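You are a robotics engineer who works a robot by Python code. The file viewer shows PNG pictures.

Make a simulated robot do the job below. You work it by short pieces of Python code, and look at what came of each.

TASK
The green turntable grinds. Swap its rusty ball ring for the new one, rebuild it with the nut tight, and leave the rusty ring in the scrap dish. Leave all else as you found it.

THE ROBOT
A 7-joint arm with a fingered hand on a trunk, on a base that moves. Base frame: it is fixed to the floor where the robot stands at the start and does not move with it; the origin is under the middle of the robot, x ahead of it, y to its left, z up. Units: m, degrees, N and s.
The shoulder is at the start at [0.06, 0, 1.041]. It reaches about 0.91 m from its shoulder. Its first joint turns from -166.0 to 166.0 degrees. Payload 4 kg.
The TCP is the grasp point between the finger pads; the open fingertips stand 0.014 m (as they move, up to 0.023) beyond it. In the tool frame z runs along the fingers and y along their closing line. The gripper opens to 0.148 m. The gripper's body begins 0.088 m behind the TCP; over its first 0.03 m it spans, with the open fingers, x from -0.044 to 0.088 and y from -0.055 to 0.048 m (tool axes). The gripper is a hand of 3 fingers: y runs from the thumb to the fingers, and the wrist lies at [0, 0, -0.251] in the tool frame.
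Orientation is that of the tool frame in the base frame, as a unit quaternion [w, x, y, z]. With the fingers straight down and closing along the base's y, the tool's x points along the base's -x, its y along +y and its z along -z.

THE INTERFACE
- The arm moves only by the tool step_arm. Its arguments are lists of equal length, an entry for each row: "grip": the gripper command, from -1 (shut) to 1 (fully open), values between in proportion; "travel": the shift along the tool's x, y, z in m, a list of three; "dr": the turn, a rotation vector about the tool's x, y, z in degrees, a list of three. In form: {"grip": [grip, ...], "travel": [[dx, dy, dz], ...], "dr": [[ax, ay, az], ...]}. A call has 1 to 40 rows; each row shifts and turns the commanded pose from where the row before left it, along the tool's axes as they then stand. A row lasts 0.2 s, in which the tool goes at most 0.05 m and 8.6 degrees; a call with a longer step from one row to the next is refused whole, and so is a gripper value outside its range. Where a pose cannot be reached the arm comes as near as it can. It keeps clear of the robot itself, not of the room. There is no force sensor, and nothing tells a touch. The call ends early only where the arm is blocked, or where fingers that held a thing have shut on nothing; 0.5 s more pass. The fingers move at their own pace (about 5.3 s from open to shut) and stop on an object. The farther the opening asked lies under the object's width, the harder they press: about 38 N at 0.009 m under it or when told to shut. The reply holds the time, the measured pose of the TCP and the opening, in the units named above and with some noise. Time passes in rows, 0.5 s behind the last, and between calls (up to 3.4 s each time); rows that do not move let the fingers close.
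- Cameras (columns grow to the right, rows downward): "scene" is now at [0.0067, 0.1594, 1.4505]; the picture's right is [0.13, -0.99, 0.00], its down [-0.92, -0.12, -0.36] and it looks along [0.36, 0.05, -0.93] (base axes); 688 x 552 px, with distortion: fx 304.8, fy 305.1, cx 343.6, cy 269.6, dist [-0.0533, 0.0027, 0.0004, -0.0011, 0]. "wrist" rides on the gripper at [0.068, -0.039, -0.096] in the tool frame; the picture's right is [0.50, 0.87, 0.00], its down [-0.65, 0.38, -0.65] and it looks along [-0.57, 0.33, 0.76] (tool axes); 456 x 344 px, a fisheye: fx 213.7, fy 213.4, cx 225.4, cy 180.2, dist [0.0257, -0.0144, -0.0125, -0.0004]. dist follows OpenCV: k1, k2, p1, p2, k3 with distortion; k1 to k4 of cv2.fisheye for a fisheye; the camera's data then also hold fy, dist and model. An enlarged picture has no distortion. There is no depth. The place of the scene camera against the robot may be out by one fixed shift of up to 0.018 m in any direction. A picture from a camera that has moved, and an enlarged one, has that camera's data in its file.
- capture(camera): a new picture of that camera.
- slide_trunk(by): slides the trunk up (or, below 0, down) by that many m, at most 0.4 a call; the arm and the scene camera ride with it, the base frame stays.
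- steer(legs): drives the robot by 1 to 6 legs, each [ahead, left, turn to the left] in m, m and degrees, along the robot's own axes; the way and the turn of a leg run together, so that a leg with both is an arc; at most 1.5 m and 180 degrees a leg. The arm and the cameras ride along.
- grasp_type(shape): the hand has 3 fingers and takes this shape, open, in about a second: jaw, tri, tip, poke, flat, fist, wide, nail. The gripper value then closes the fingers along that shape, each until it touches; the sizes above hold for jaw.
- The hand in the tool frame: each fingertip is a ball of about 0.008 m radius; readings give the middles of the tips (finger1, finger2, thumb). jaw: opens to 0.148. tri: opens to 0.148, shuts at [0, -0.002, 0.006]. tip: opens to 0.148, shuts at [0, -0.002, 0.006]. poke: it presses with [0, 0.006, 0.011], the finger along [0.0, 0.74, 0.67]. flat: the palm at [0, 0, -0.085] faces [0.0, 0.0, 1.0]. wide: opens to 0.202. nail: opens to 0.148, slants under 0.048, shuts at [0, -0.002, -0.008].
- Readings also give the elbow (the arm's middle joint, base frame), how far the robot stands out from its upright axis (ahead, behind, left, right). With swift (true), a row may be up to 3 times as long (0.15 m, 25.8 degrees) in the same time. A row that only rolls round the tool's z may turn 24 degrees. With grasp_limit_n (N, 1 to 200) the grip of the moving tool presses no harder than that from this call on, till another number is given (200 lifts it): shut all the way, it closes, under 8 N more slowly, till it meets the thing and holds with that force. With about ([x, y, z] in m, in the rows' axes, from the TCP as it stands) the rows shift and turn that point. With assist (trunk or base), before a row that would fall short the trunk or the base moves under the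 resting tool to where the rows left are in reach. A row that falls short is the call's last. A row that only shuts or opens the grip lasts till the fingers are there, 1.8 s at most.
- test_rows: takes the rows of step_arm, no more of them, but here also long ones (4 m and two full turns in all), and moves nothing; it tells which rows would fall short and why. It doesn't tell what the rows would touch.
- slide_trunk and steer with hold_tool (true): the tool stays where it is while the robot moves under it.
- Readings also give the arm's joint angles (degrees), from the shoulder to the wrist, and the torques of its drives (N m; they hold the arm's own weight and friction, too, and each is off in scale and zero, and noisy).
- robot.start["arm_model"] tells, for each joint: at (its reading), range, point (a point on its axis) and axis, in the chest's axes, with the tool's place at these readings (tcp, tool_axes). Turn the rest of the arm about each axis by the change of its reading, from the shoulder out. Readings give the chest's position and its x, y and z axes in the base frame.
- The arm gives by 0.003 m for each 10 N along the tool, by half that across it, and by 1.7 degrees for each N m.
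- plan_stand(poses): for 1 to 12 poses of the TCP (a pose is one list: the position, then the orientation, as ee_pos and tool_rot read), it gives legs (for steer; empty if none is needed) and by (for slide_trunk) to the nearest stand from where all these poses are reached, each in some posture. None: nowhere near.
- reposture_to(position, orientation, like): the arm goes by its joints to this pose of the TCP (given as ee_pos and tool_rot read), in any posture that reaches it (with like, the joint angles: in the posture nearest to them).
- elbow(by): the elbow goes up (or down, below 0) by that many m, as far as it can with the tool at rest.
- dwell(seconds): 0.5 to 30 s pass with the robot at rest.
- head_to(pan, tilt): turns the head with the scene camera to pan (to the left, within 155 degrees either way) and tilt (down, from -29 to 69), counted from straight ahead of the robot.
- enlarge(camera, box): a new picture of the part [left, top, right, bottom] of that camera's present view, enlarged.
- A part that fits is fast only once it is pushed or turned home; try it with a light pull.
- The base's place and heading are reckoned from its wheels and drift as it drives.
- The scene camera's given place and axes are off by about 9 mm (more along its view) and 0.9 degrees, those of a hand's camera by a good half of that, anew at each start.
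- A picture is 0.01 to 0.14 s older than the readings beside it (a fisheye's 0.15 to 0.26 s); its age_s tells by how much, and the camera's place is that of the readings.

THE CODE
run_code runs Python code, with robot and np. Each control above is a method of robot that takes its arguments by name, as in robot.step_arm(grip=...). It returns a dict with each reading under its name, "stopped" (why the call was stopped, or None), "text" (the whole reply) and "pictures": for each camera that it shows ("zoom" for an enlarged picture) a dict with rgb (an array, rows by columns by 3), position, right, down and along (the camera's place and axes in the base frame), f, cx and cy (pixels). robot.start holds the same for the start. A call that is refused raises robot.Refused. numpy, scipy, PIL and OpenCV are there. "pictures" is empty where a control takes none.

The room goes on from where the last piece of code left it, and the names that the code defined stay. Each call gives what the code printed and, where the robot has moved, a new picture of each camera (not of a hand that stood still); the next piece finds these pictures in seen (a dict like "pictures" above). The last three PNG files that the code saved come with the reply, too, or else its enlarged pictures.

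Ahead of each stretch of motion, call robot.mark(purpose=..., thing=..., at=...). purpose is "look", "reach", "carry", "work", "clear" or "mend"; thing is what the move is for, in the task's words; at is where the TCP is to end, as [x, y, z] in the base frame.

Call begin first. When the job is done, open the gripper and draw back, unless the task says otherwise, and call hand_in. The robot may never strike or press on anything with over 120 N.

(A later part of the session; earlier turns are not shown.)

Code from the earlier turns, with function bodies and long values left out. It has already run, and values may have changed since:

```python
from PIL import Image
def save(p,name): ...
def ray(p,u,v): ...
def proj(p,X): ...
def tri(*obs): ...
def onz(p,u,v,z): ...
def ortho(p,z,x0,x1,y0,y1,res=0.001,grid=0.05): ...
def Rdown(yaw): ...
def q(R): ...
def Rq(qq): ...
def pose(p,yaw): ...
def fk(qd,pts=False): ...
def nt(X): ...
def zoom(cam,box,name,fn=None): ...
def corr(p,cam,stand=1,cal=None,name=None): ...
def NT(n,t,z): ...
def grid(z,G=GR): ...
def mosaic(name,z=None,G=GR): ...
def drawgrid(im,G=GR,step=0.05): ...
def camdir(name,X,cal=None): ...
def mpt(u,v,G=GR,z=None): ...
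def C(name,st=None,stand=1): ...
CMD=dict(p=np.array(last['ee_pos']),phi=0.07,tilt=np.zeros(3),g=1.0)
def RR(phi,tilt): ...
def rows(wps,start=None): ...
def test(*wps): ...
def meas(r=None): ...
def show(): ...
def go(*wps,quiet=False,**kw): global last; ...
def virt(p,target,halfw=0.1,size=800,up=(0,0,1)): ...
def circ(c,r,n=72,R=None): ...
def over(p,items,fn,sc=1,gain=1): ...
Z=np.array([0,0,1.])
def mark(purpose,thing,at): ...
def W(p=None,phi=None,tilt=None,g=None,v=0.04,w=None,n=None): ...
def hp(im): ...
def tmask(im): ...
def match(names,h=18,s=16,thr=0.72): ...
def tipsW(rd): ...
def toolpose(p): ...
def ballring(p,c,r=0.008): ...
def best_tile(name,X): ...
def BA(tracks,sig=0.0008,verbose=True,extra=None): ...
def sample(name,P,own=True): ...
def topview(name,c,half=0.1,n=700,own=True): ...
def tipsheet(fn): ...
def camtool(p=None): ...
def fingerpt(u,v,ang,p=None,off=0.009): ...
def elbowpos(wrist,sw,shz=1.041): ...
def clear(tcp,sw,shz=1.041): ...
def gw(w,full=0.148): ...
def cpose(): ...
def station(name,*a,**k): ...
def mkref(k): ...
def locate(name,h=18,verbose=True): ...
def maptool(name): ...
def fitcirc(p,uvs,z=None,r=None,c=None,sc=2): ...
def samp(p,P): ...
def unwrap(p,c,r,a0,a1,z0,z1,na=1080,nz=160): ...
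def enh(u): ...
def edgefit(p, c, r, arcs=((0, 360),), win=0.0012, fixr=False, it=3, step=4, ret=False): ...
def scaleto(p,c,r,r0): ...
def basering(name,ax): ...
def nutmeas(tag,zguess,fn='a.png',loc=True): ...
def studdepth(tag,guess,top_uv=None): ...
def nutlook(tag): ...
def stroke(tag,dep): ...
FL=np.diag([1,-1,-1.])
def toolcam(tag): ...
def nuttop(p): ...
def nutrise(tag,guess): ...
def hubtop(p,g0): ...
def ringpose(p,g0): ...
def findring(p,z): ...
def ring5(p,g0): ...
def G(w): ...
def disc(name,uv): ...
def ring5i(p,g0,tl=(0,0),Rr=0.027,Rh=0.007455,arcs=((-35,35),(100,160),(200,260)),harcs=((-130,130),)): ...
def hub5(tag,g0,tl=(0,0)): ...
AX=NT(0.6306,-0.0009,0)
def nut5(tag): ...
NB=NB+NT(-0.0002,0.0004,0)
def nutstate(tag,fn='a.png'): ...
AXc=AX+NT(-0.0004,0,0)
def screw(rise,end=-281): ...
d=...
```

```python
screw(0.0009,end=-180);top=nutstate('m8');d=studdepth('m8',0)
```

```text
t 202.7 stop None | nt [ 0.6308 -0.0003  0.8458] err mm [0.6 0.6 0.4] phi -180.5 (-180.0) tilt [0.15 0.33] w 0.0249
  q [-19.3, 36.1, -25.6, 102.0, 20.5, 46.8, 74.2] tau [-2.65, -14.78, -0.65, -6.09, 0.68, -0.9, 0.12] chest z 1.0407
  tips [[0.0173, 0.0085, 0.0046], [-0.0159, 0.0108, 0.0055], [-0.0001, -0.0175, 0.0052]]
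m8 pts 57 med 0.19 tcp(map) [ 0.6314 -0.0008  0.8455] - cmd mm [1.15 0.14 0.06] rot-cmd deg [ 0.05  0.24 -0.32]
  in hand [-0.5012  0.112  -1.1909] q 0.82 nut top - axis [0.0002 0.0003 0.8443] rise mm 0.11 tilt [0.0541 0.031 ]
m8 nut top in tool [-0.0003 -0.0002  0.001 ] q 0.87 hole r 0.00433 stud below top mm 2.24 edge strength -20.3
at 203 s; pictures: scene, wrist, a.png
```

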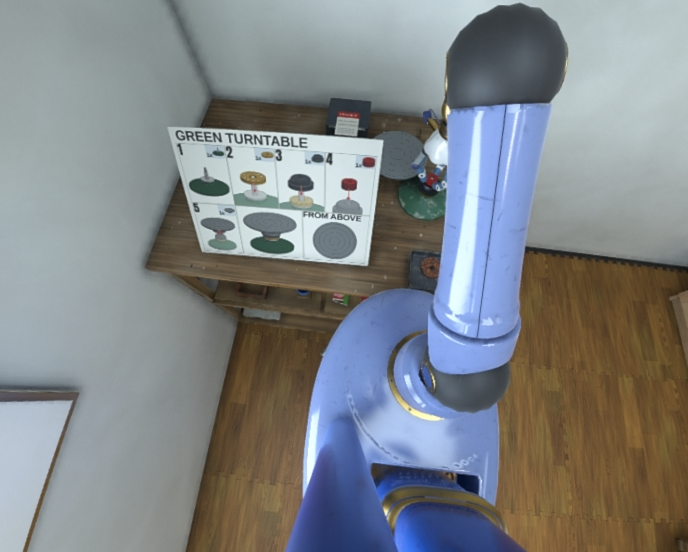

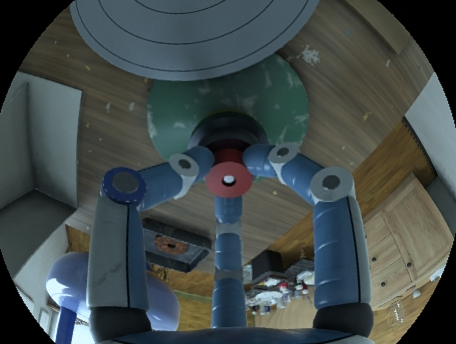

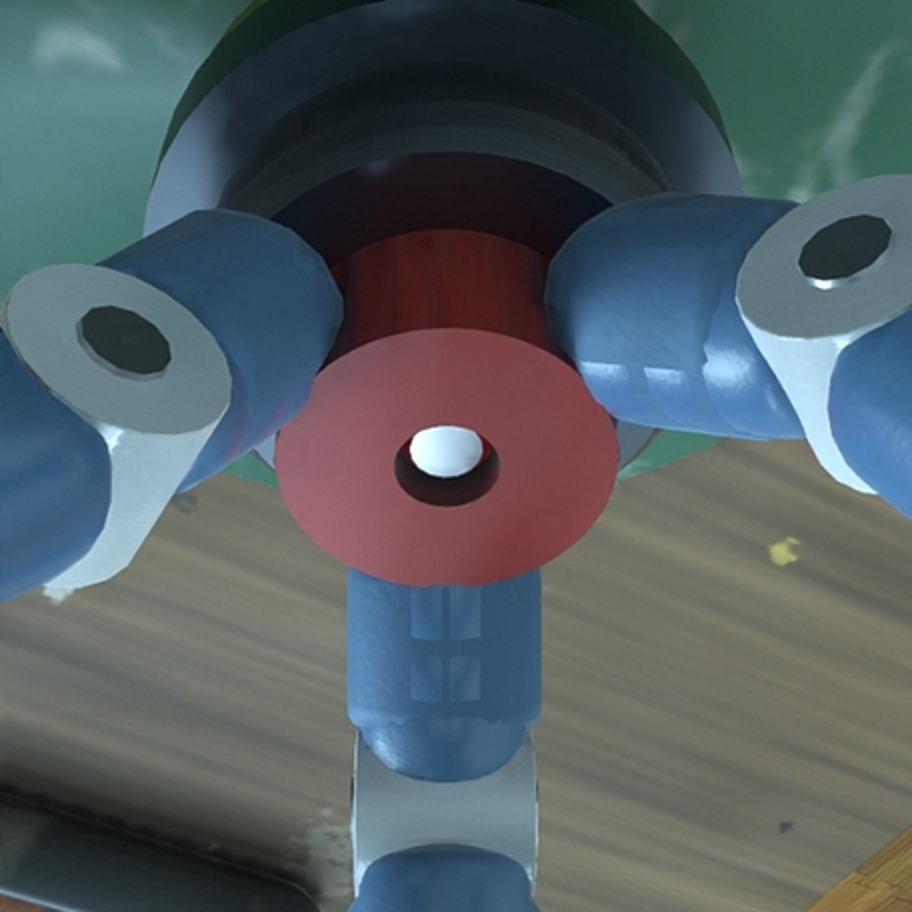

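```python
go(W(AXc+Z*0.8445,phi=-188,g=G(0.013),n=1),W(phi=-216,n=3),W(n=2),grasp_limit_n=24)
top=nutstate('m9');d=studdepth('m9',0)
```

```text
t 204.0 stop None | nt [0.6313 0.0002 0.8455] err mm [1.1 1.1 1. ] phi -216.3 (-216.0) tilt [0. 0.] w 0.0246
  q [-25.5, 38.0, -33.9, 102.3, 27.4, 48.2, 104.8] tau [-2.06, -13.37, -1.77, -6.24, 0.69, -1.18, 0.25] chest z 1.0407
  tips [[0.0173, 0.0068, 0.0055], [-0.015, 0.0109, 0.0048], [0.0005, -0.0177, 0.0047]]
m9 pts 89 med 0.37 tcp(map) [ 0.631  -0.0004  0.8455] - cmd mm [0.82 0.54 1.02] rot-cmd deg [ 0.01 -0.04 -0.  ]
  in hand [-0.0751 -0.407  -1.1584] q 0.83 nut top - axis [0.0001 0.0003 0.8444] rise mm 0.16 tilt [ 0.1504 -0.1161]
m9 nut top in tool [0.0001 0.0003 0.0009] q 0.76 hole r 0.00434 stud below top mm 2.18 edge strength -22.4
at 204 s; pictures: scene, wrist, a.png
```

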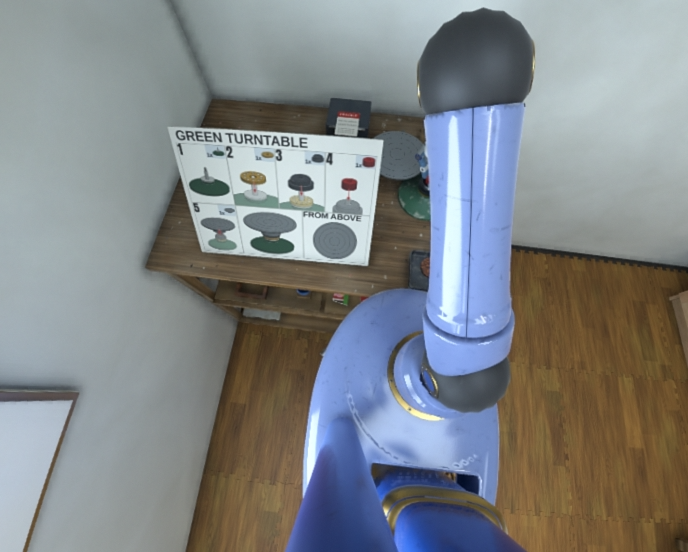

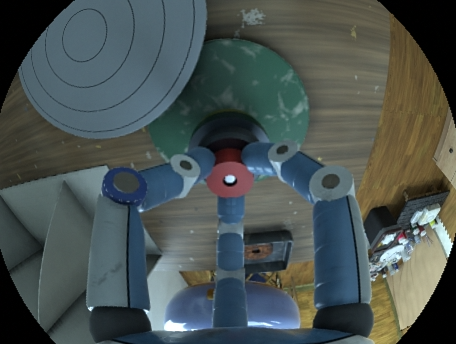

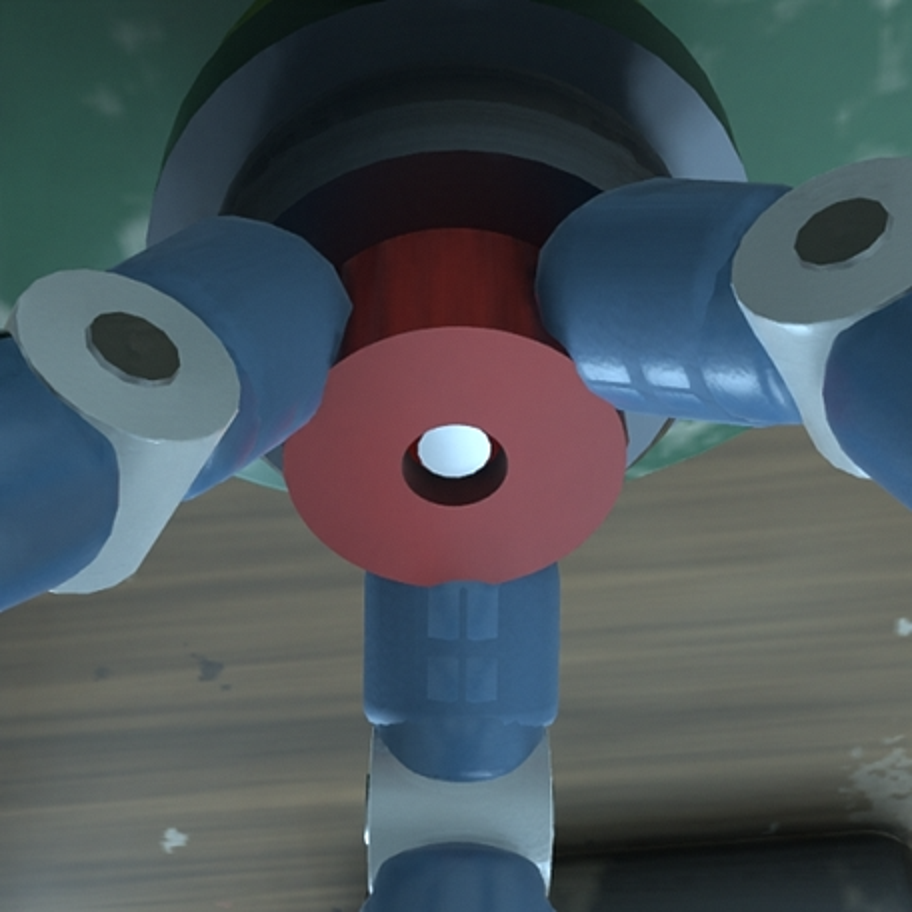

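```python
go(W(AXc+Z*0.8438,phi=-220,g=G(0.012),n=1),W(phi=-236,n=3),W(n=2),grasp_limit_n=34)
top=nutstate('m10');d=studdepth('m10',0)
def ribs(pairs,fn,a0=260,a1=440):
    U=[unwrap(C(k,s),a_,0.014,a0,a1,0.828,0.846) for k,s,a_ in pairs]
    Image.fromarray(np.vstack([np.clip(u*1.8,0,255) for u in U]+[enh(u) for u in U]).astype('uint8')).save(fn)
A1=top*[1,1,0]
ribs([('n3','w8',NT(0.6229,0.0063,0)),('m9','m9',A1),('m10','m10',A1)],'b.png')
Image.fromarray(np.clip(np.vstack([basering('w10',NT(0.6305,-0.0009,0)),basering('m9',A1),basering('m10',A1)])*1.5,0,255).astype('uint8')).save('c.png')
```

```text
t 205.5 stop None | nt [0.6302 0.0014 0.8451] err mm [0.  2.3 1.3] phi -235.7 (-236.0) tilt [-0.35  0.1 ] w 0.025
  q [-28.9, 39.6, -38.5, 102.2, 31.0, 49.3, 121.8] tau [-0.83, -13.64, -3.11, -5.5, 0.58, -1.09, 0.44] chest z 1.0407
  tips [[0.0199, 0.0052, 0.005], [-0.0139, 0.0108, 0.0037], [0.0004, -0.0176, 0.0036]]
m10 pts 86 med 0.2 tcp(map) [0.6307 0.0003 0.8451] - cmd mm [0.48 1.18 1.27] rot-cmd deg [-0.12  0.11  0.1 ]
  in hand [ 1.0715 -0.6102 -0.7867] q 0.83 nut top - axis [ 0.0002 -0.0001  0.8443] rise mm 0.08 tilt [ 0.0015 -0.1287]
m10 nut top in tool [0.001  0.0006 0.0008] q 0.76 hole r 0.00433 stud below top mm 2.13 edge strength -16.6
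at 206 s; pictures: scene, wrist, a.png, b.png, c.png
```

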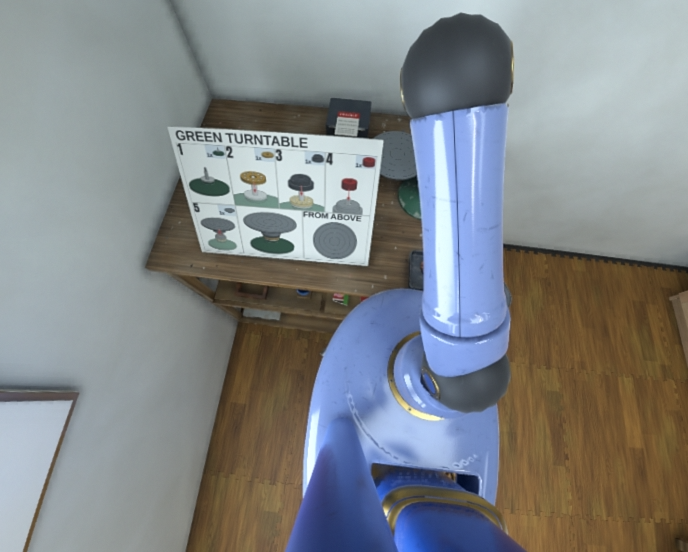

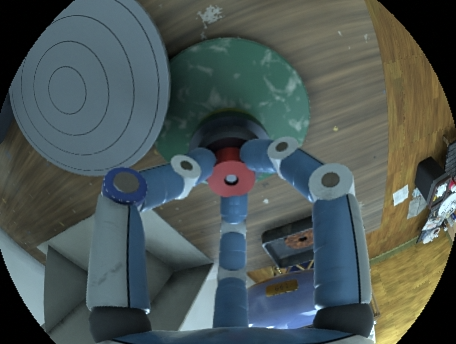

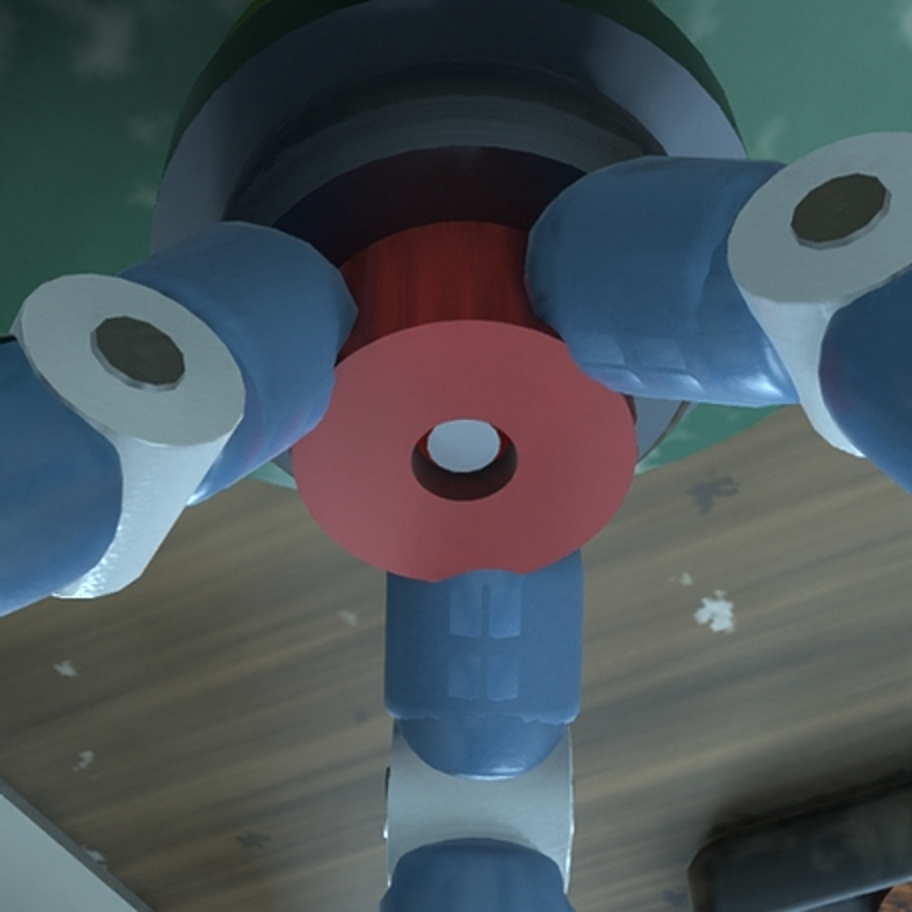

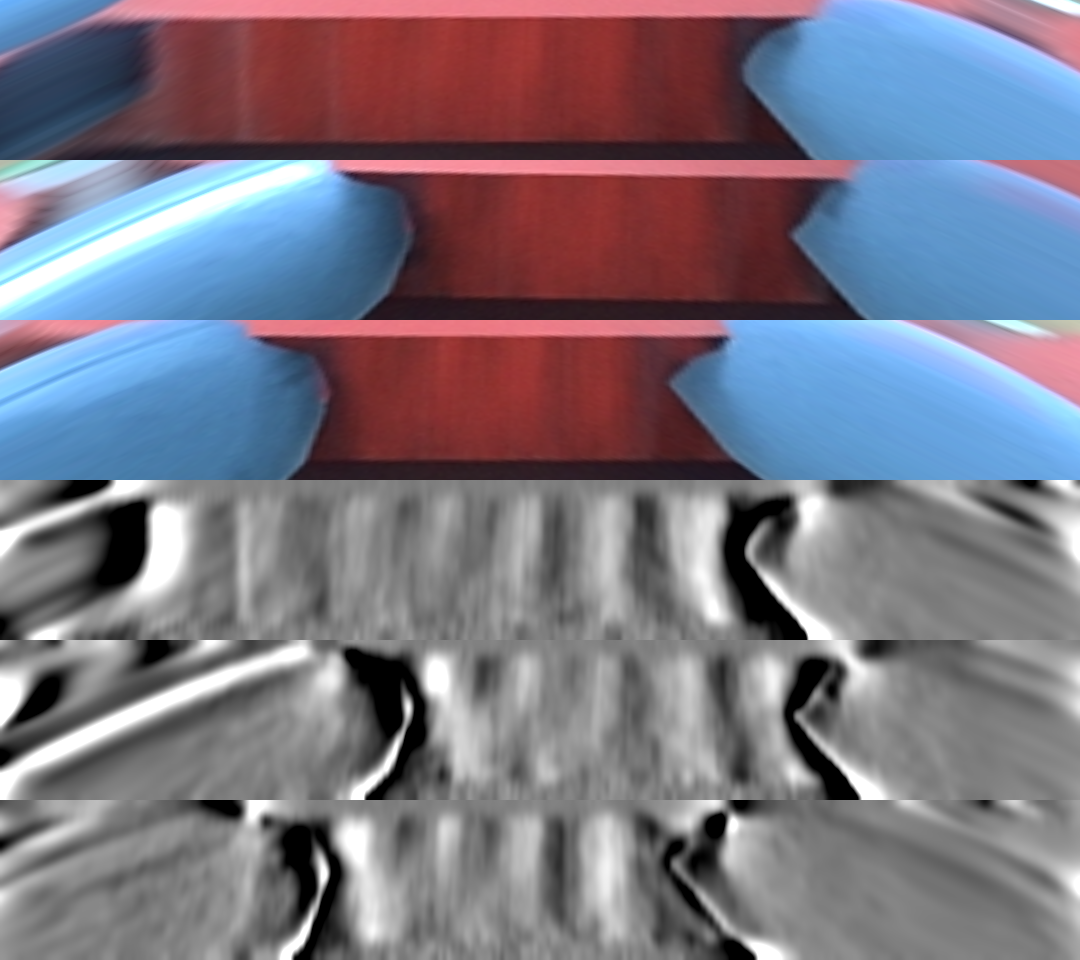

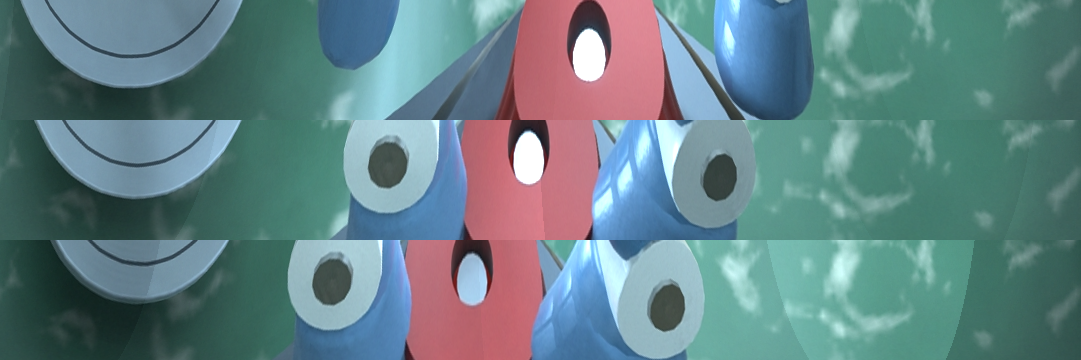

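```python
go(W(AXc+Z*0.8433,phi=-240,n=1),W(phi=-248,n=2),W(n=2),grasp_limit_n=36)
top=nutstate('m11');d=studdepth('m11',0);A2=top*[1,1,0]
ribs([('n2','w7',NT(0.623,0.0062,0)),('m10','m10',A1),('m11','m11',A2)],'b.png',240,420)
Image.fromarray(np.clip(np.vstack([basering('w10',NT(0.6305,-0.0009,0)),basering('m10',A1),basering('m11',A2)])*1.5,0,255).astype('uint8')).save('c.png')
```

```text
t 206.8 stop None | nt [0.6305 0.0015 0.8449] err mm [0.3 2.4 1.6] phi -247.3 (-248.0) tilt [-0.32 -0.03] w 0.0251
  q [-30.7, 40.5, -41.0, 102.3, 33.3, 49.9, 131.5] tau [0.59, -12.1, -3.77, -4.25, 0.34, -0.96, 0.65] chest z 1.0407
  tips [[0.0188, 0.0054, 0.005], [-0.0124, 0.0124, 0.0038], [0.0004, -0.0176, 0.0036]]
m11 pts 89 med 0.27 tcp(map) [0.6307 0.0007 0.8449] - cmd mm [0.51 1.61 1.61] rot-cmd deg [-0.52 -0.52  0.74]
  in hand [ 1.2984 -0.6896 -0.684 ] q 0.82 nut top - axis [-0.      0.0001  0.8442] rise mm 0.04 tilt [-0.0126 -0.1613]
m11 nut top in tool [0.0012 0.0007 0.0006] q 0.73 hole r 0.00434 stud below top mm 2.19 edge strength -12.5
at 207 s; pictures: scene, wrist, a.png, b.png, c.png
```

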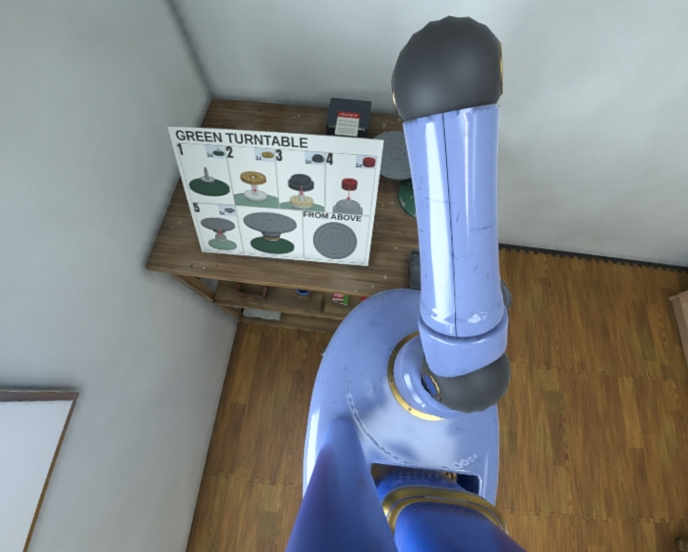

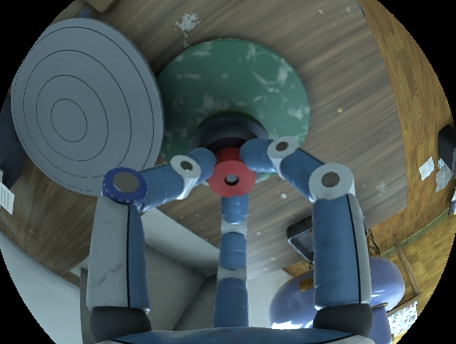

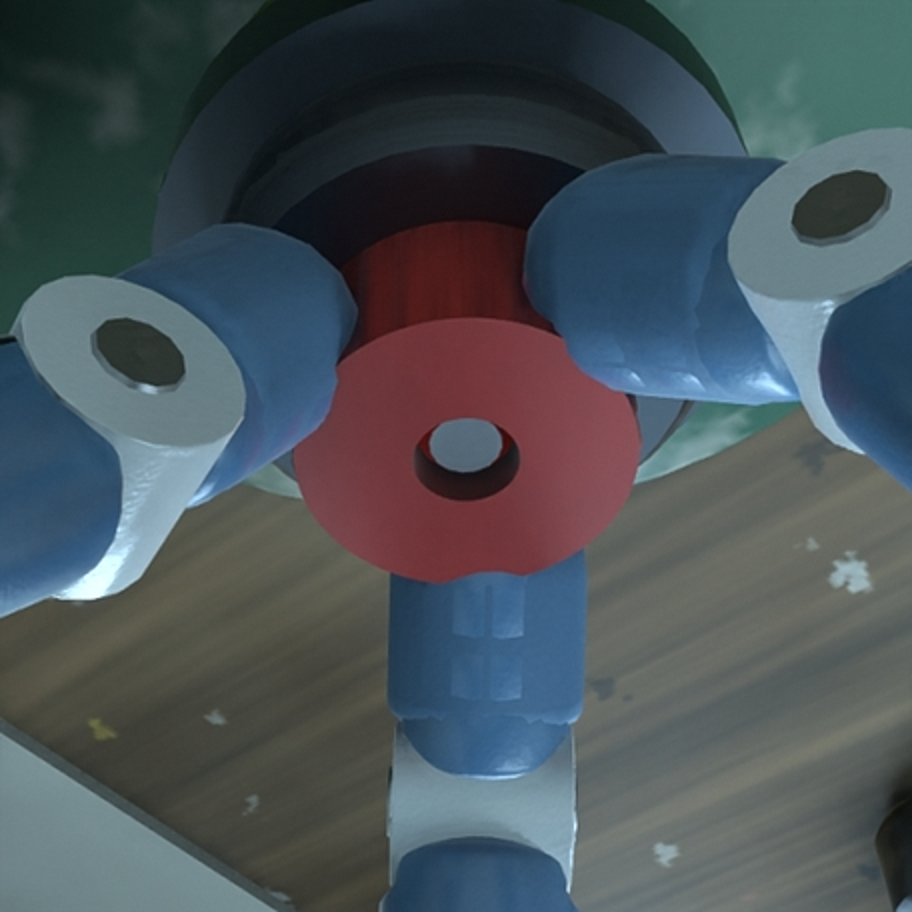

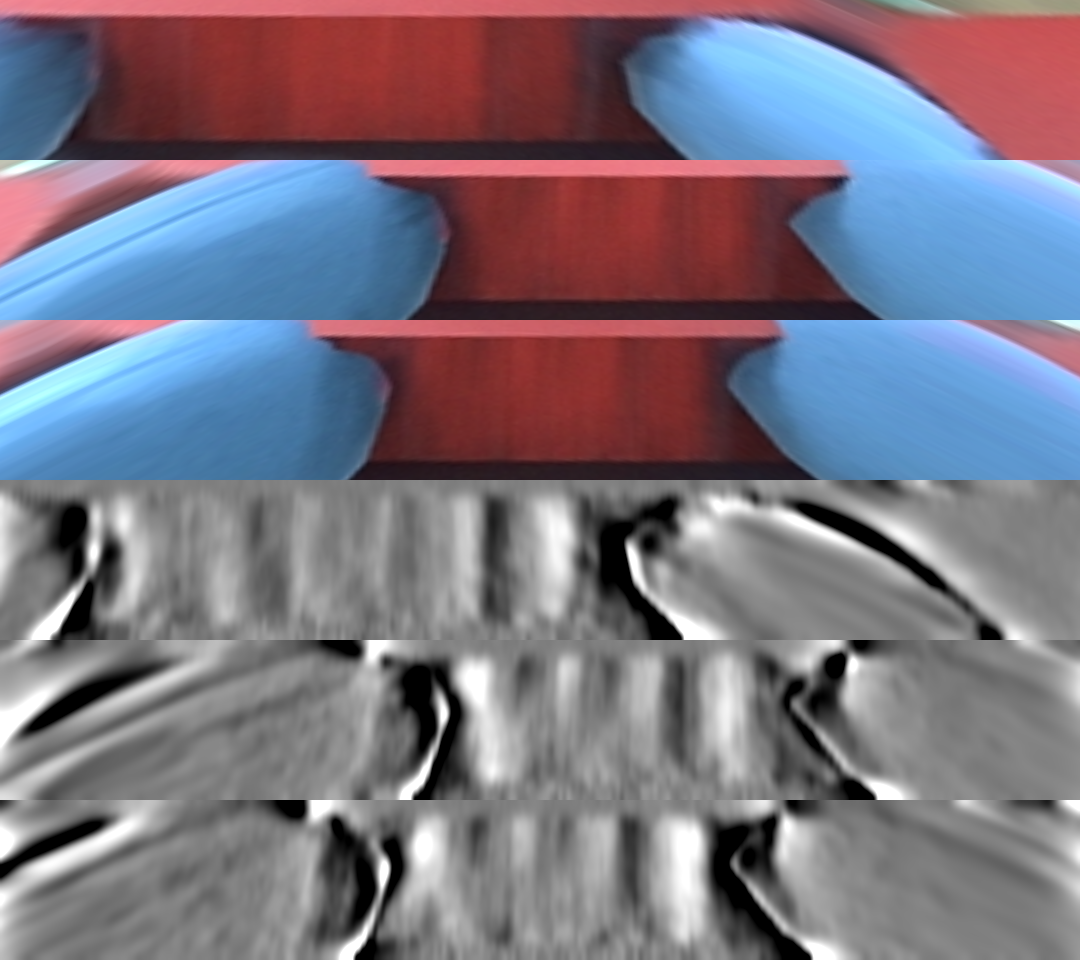

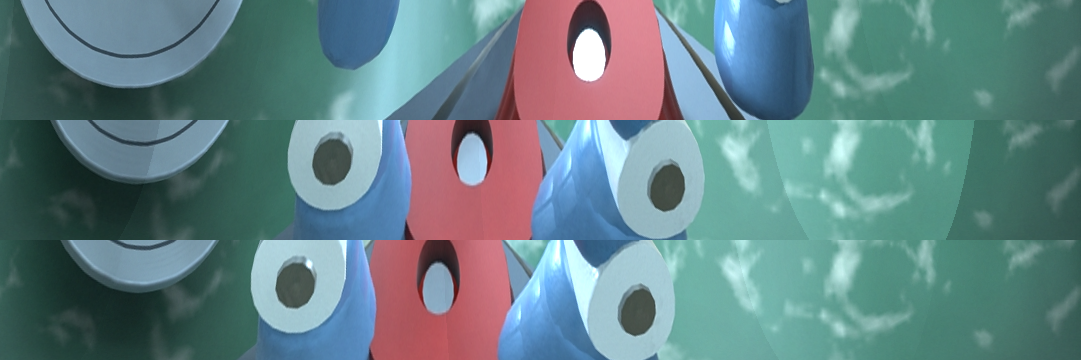

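```python
def fine(tag,st):
    p=C(tag,st);c,q_=nuttop(p);e=ring5i(p,c,(0,0),Rr=0.01403,Rh=0.00433,arcs=((0,360),),harcs=((0,360),))
    ch,rh,qh=edgefit(p,c,0.00433,arcs=((60,300),),win=0.0005,step=2)
    cs,rs,qs=edgefit(p,c-Z*0.0021,0.003,arcs=((50,310),),win=0.0005,step=2)
    d=(c-p['position']);hd=np.linalg.norm(d[:2]);k=(-d[2]/hd)*d[:2]/hd
    print(tag,'z %.5f %.5f'%(c[2],e[0][2]),'stud vs outer %.3f vs hole %.3f'%(2.1-(cs-c)[:2]@k*1e3,2.1-(cs-ch)[:2]@k*1e3),'rs %.5f'%rs,qs)
for a_ in [('n1','w6'),('n2','w7'),('n3','w8'),('n5','w10'),('m8','m8'),('m9','m9'),('m10','m10'),('m11','m11')]: fine(*a_)
```

```text
n1 z 0.84427 0.84443 stud vs outer 2.023 vs hole 2.060 rs 0.00300 1.0
n2 z 0.84422 0.84423 stud vs outer 2.105 vs hole 2.129 rs 0.00300 1.0
n3 z 0.84433 0.84451 stud vs outer 2.054 vs hole 2.082 rs 0.00300 1.0
n5 z 0.84493 0.84455 stud vs outer 2.159 vs hole 2.254 rs 0.00300 1.0
m8 z 0.84440 0.84434 stud vs outer 2.236 vs hole 2.244 rs 0.00300 1.0
m9 z 0.84460 0.84436 stud vs outer 2.142 vs hole 2.164 rs 0.00300 1.0
m10 z 0.84432 0.84424 stud vs outer 2.107 vs hole 2.109 rs 0.00299 1.0
m11 z 0.84414 0.84419 stud vs outer 2.130 vs hole 2.091 rs 0.00300 1.0
at 207 s; pictures: none, as the robot has not moved
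```

```python
go(W(AXc+Z*0.8428,phi=-251,n=1),W(phi=-257,n=2),W(n=2))
top=nutstate('m12');fine('m12','m12');A3=top*[1,1,0]
ribs([('m10','m10',A1),('m11','m11',A2),('m12','m12',A3)],'b.png',240,420)
Image.fromarray(np.clip(np.vstack([basering('w6',NT(0.623,0.006,0)),basering('m11',A2),basering('m12',A3)])*1.5,0,255).astype('uint8')).save('c.png')
```

```text
t 208.2 stop None | nt [ 0.6316 -0.0012  0.8436] err mm [ 1.4 -0.3  0.8] phi -256.7 (-257.0) tilt [ 0.   -0.16] w 0.0251
  q [-32.2, 41.9, -43.9, 102.1, 36.5, 51.1, 138.4] tau [-2.98, -10.9, -0.49, -3.66, 1.22, 0.19, 0.58] chest z 1.0406
  tips [[0.0164, 0.004, 0.0034], [-0.0133, 0.0135, 0.0038], [0.0001, -0.0152, 0.0039]]
m12 pts 74 med 0.2 tcp(map) [ 0.6322 -0.0015  0.8448] - cmd mm [ 1.96 -0.61  2.  ] rot-cmd deg [-0.04 -0.17  0.42]
  in hand [-1.0971 -1.1268 -0.5459] q 0.82 nut top - axis [0.0002 0.0002 0.8442] rise mm 0.04 tilt [ 0.0428 -0.0305]
m12 z 0.84419 0.84427 stud vs outer 2.094 vs hole 2.141 rs 0.00300 1.0
at 208 s; pictures: scene, wrist, a.png, b.png, c.png
```

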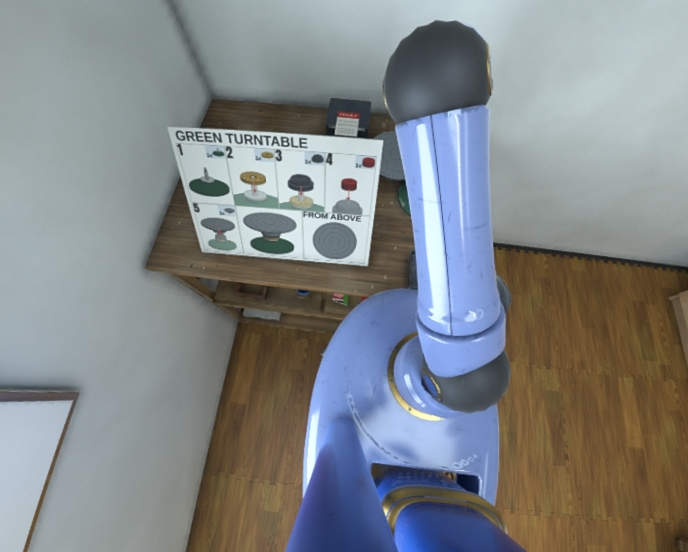

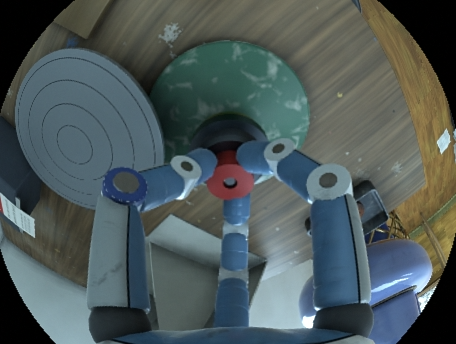

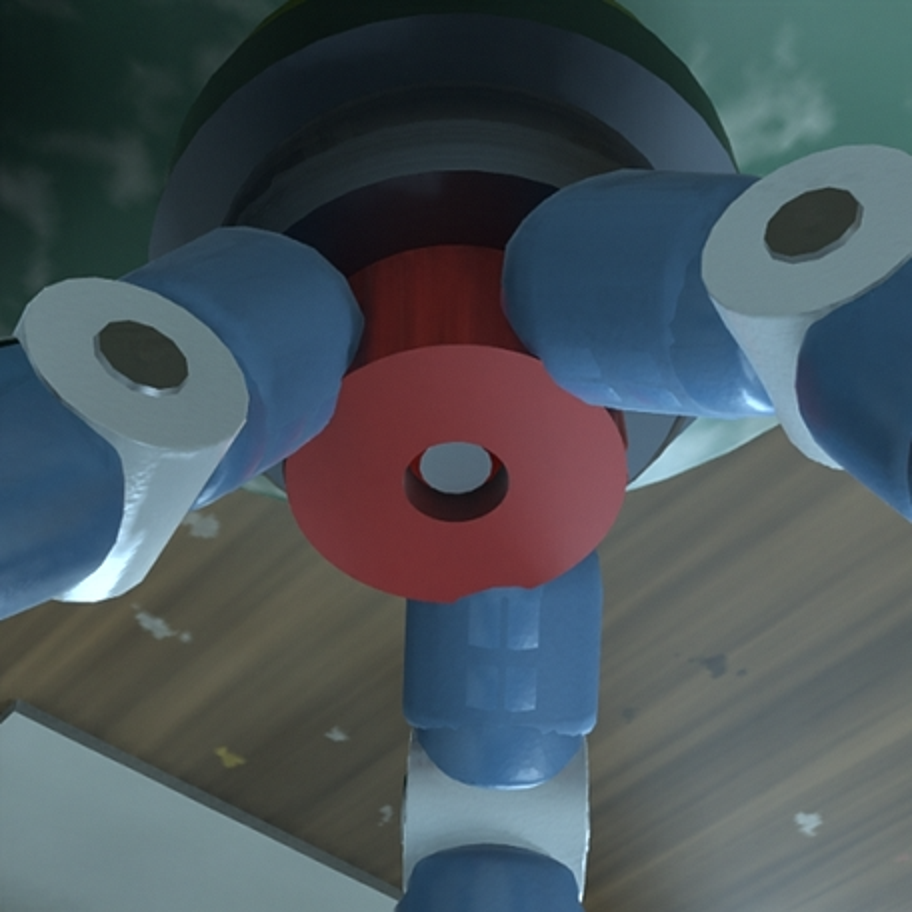

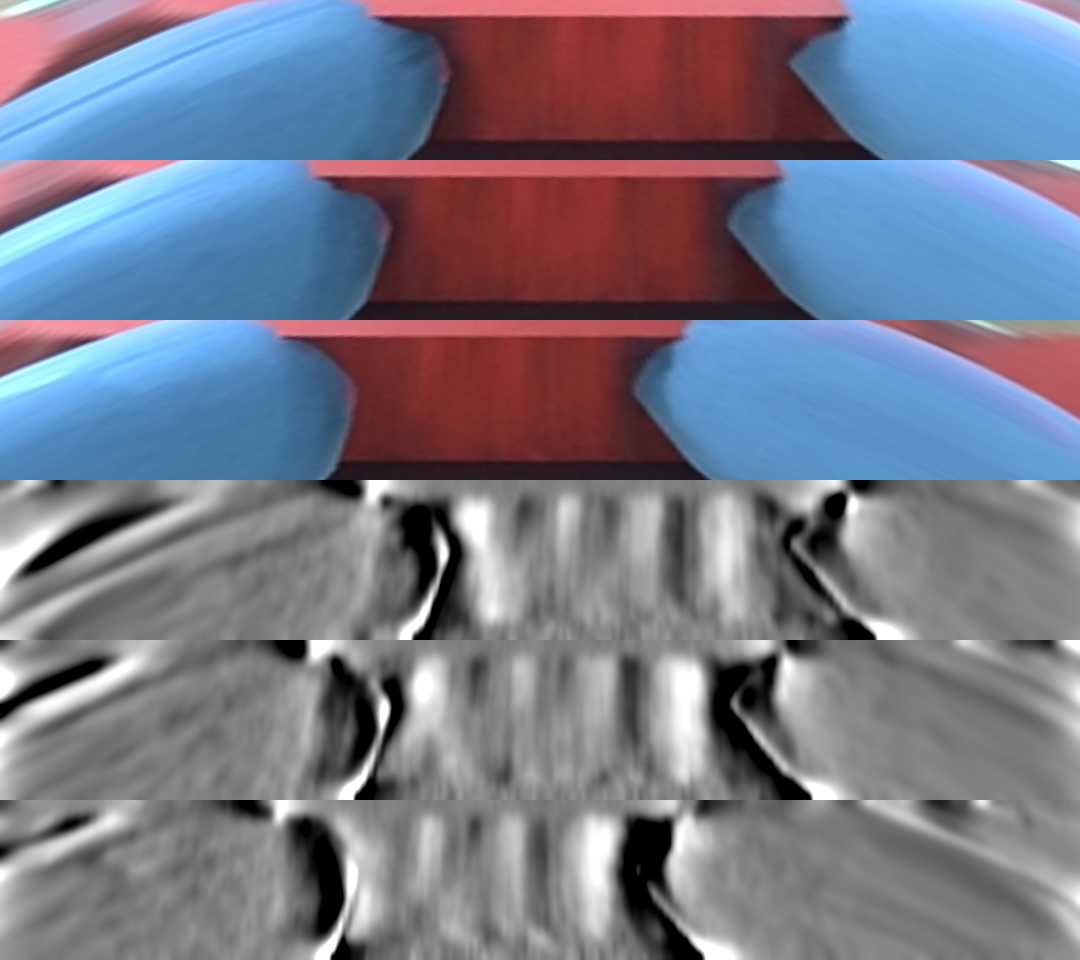

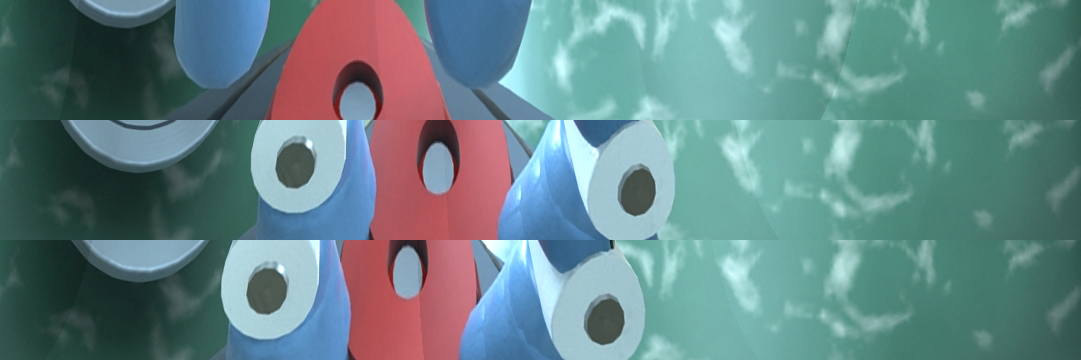

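```python
mark('work','nut',AXc+Z*0.8435)
go(W(AXc+Z*0.8447,phi=-253,n=1),W(g=G(0.037),n=1),W(AXc+Z*0.8455,phi=-245,n=1),W(phi=-234,n=1),W(g=G(0.012),n=1),W(AXc+Z*0.8435,n=1),quiet=True,grasp_limit_n=38)
go(W(phi=-250,n=2),W(n=2))
top=nutstate('m13');fine('m13','m13');A4=top*[1,1,0]
ribs([('m11','m11',A2),('m12','m12',A3),('m13','m13',A4)],'b.png',240,420)
Image.fromarray(np.clip(np.vstack([basering('w6',NT(0.623,0.006,0)),basering('m11',A2),basering('m13',A4)])*1.5,0,255).astype('uint8')).save('c.png')
```

```text
t 212.3 stop None | nt [ 0.6317 -0.0009  0.8449] err mm [1.5 0.  1.4] phi -249.6 (-250.0) tilt [-0.15 -0.17] w 0.0324
  q [-31.3, 41.1, -42.3, 102.4, 34.9, 50.4, 132.6] tau [-0.49, -11.59, -2.4, -3.81, 0.13, -0.8, 0.08] chest z 1.0407
  tips [[0.0194, 0.0111, 0.0041], [-0.0188, 0.0113, 0.0052], [0.0003, -0.0209, 0.0056]]
m13 pts 86 med 0.29 tcp(map) [ 0.631  -0.0011  0.845 ] - cmd mm [ 0.79 -0.18  1.49] rot-cmd deg [-0.22 -0.15  0.29]
  in hand [-0.4763 -0.1294 -0.7073] q 0.96 nut top - axis [0.0001 0.0002 0.8443] rise mm 0.08 tilt [ 0.0017 -0.043 ]
m13 z 0.84426 0.84429 stud vs outer 2.087 vs hole 2.114 rs 0.00299 1.0
at 212 s; pictures: scene, wrist, a.png, b.png, c.png
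```

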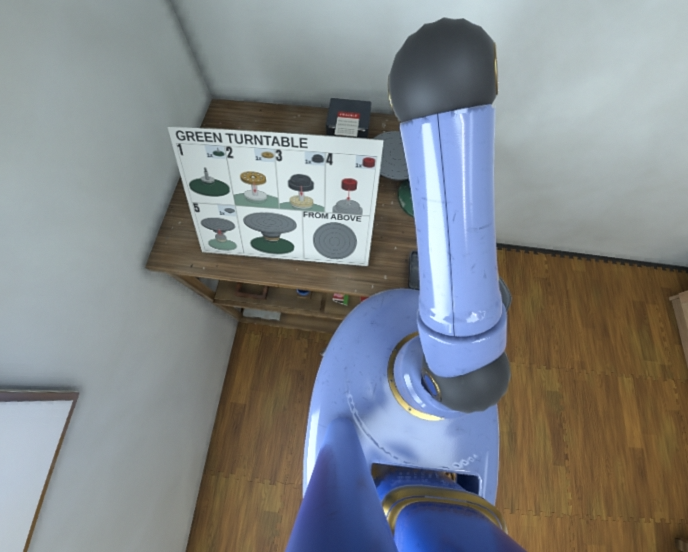

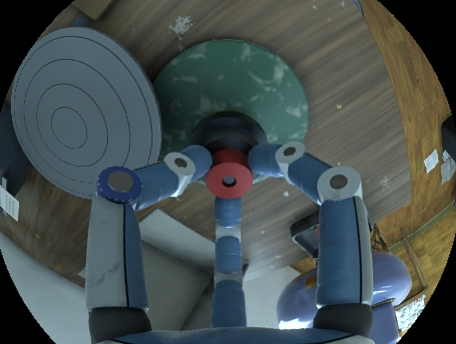

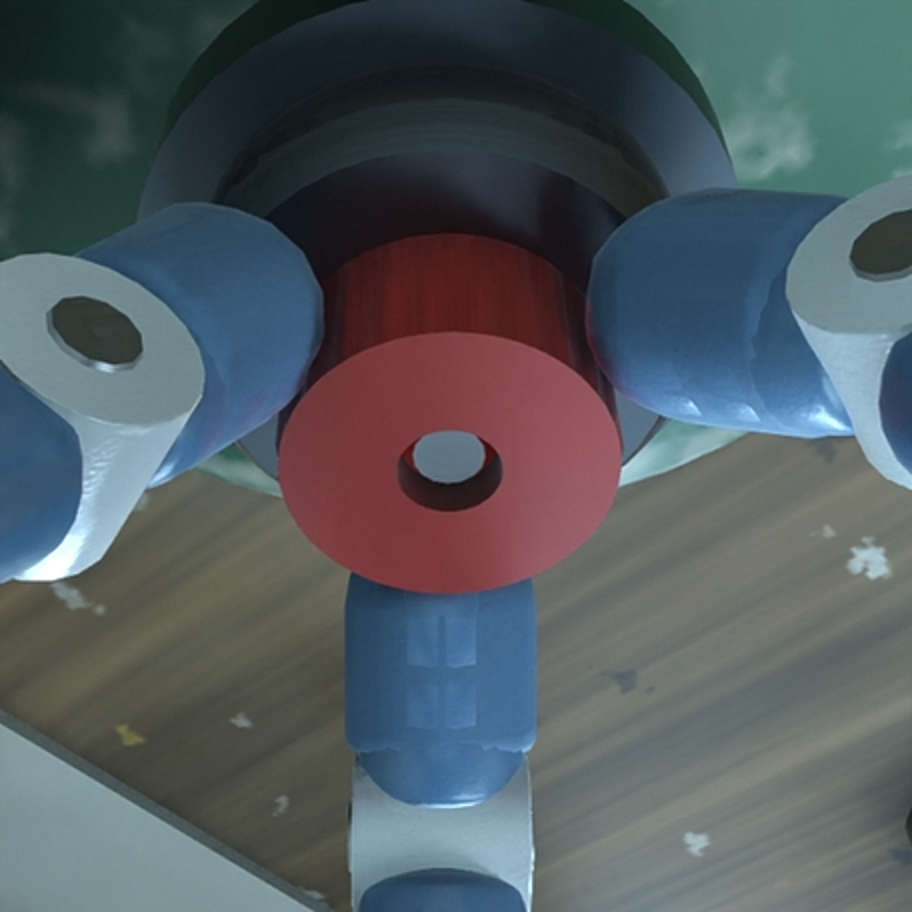

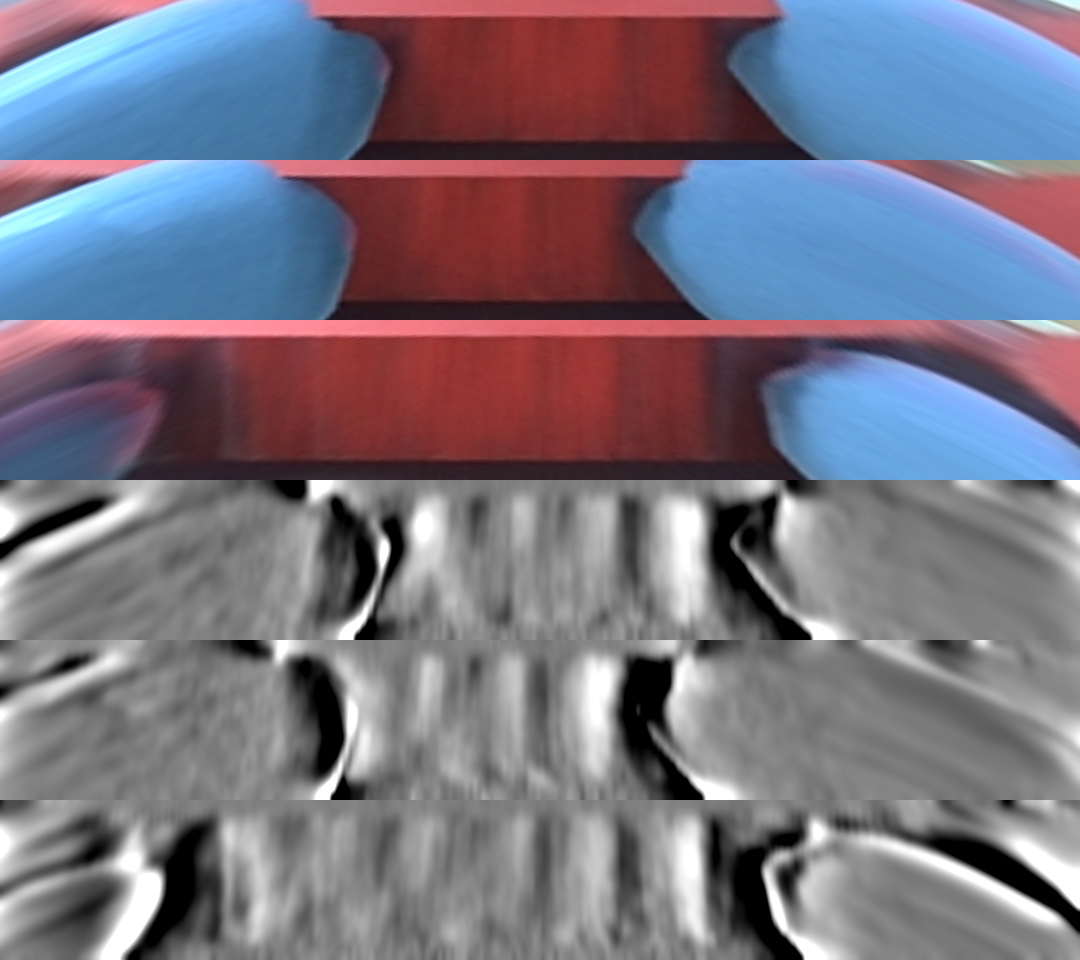

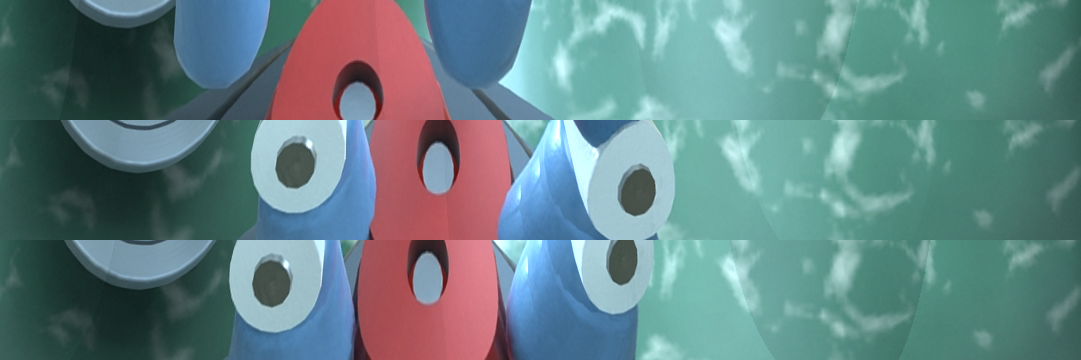

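```python
go(W(AXc+Z*0.8465,g=G(0.036),n=1),W(g=G(0.012),n=1),W(n=2),grasp_limit_n=38)
d=nutlook('m14')
```

```text
t 214.3 stop None | nt [ 0.6316 -0.0007  0.8451] err mm [ 1.4  0.2 -1.4] phi -250.0 (-250.0) tilt [-0.15 -0.17] w 0.028
  q [-31.4, 40.9, -42.5, 102.4, 34.8, 50.4, 132.9] tau [-1.44, -15.35, -3.66, -5.84, 0.04, -0.2, 0.02] chest z 1.0406
  tips [[0.0173, 0.01, 0.0042], [-0.0169, 0.0086, 0.0062], [0.0005, -0.0182, 0.0048]]
m14 nut top in tool [-0.0009  0.0005  0.0015] q 0.82 hole r 0.00434 stud below top mm 2.05 edge strength -11.5
at 214 s; pictures: scene, wrist, a.png
```

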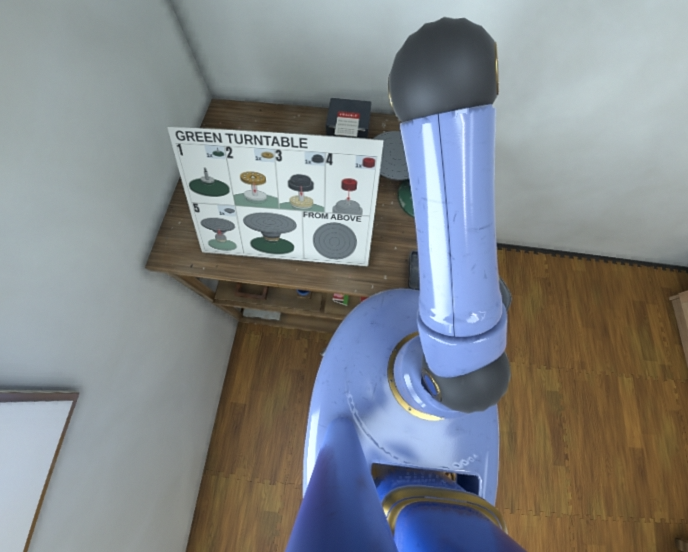

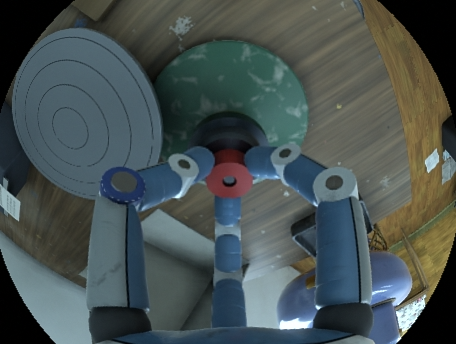

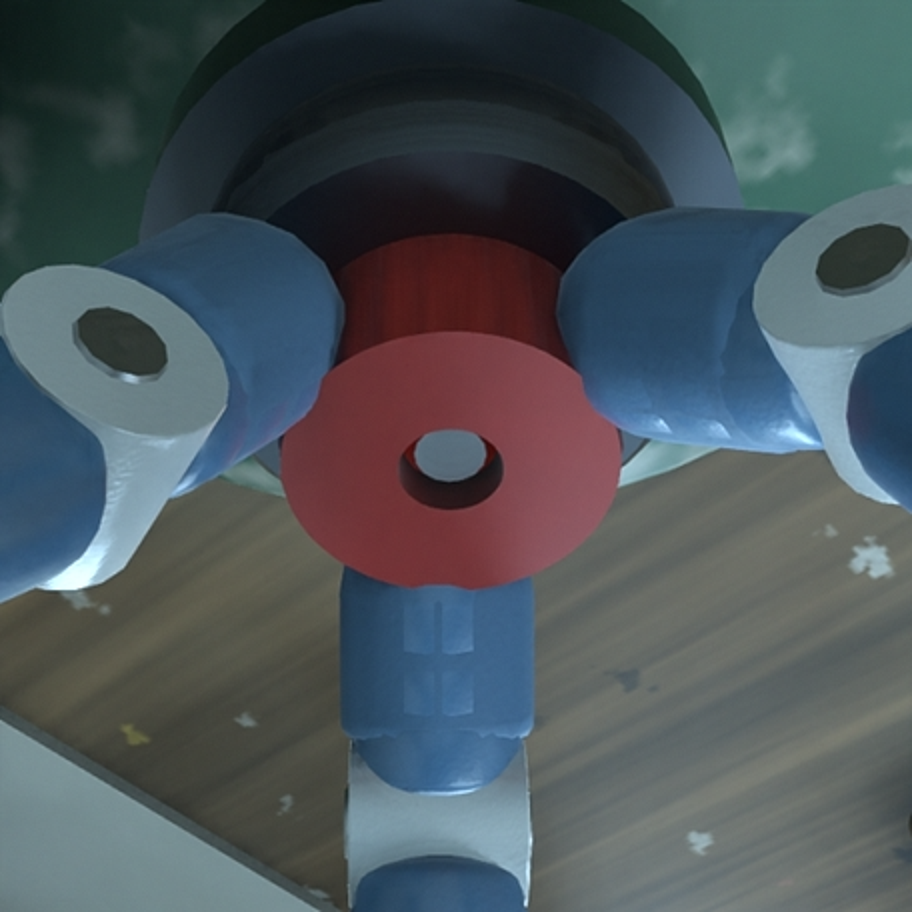

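```python
go(W(AXc+Z*0.8432,phi=-254,n=1),W(phi=-269,n=2),W(n=2))
top=nutstate('m15');fine('m15','m15');A5=top*[1,1,0]
ribs([('n2','w7',NT(0.623,0.0062,0)),('m13','m13',A4),('m15','m15',A5)],'b.png',240,420)
Image.fromarray(np.clip(np.vstack([basering('w6',NT(0.623,0.006,0)),basering('m13',A4),basering('m15',A5)])*1.5,0,255).astype('uint8')).save('c.png')
```

```text
t 215.8 stop None | nt [0.633  0.0008 0.8443] err mm [2.8 1.7 1.1] phi -268.9 (-269.0) tilt [0. 0.] w 0.0288
  q [-33.8, 42.9, -46.3, 102.2, 38.7, 52.1, 149.1] tau [0.37, -11.7, -4.27, -4.05, -0.37, -0.59, 0.26] chest z 1.0419
  tips [[0.0179, 0.0065, 0.0041], [-0.0132, 0.0124, 0.0046], [-0.0002, -0.0165, 0.0039]]
m15 pts 51 med 0.3 tcp(map) [ 0.6315 -0.0003  0.8443] - cmd mm [1.26 0.58 1.15] rot-cmd deg [ 0.02 -0.13  0.11]
  in hand [ 0.2555 -0.8002 -0.3181] q 0.85 nut top - axis [0.0001 0.0003 0.844 ] rise mm -0.17 tilt [ 0.1006 -0.0302]
m15 z 0.84406 0.84401 stud vs outer 2.078 vs hole 2.101 rs 0.00300 1.0
at 216 s; pictures: scene, wrist, a.png, b.png, c.png
```

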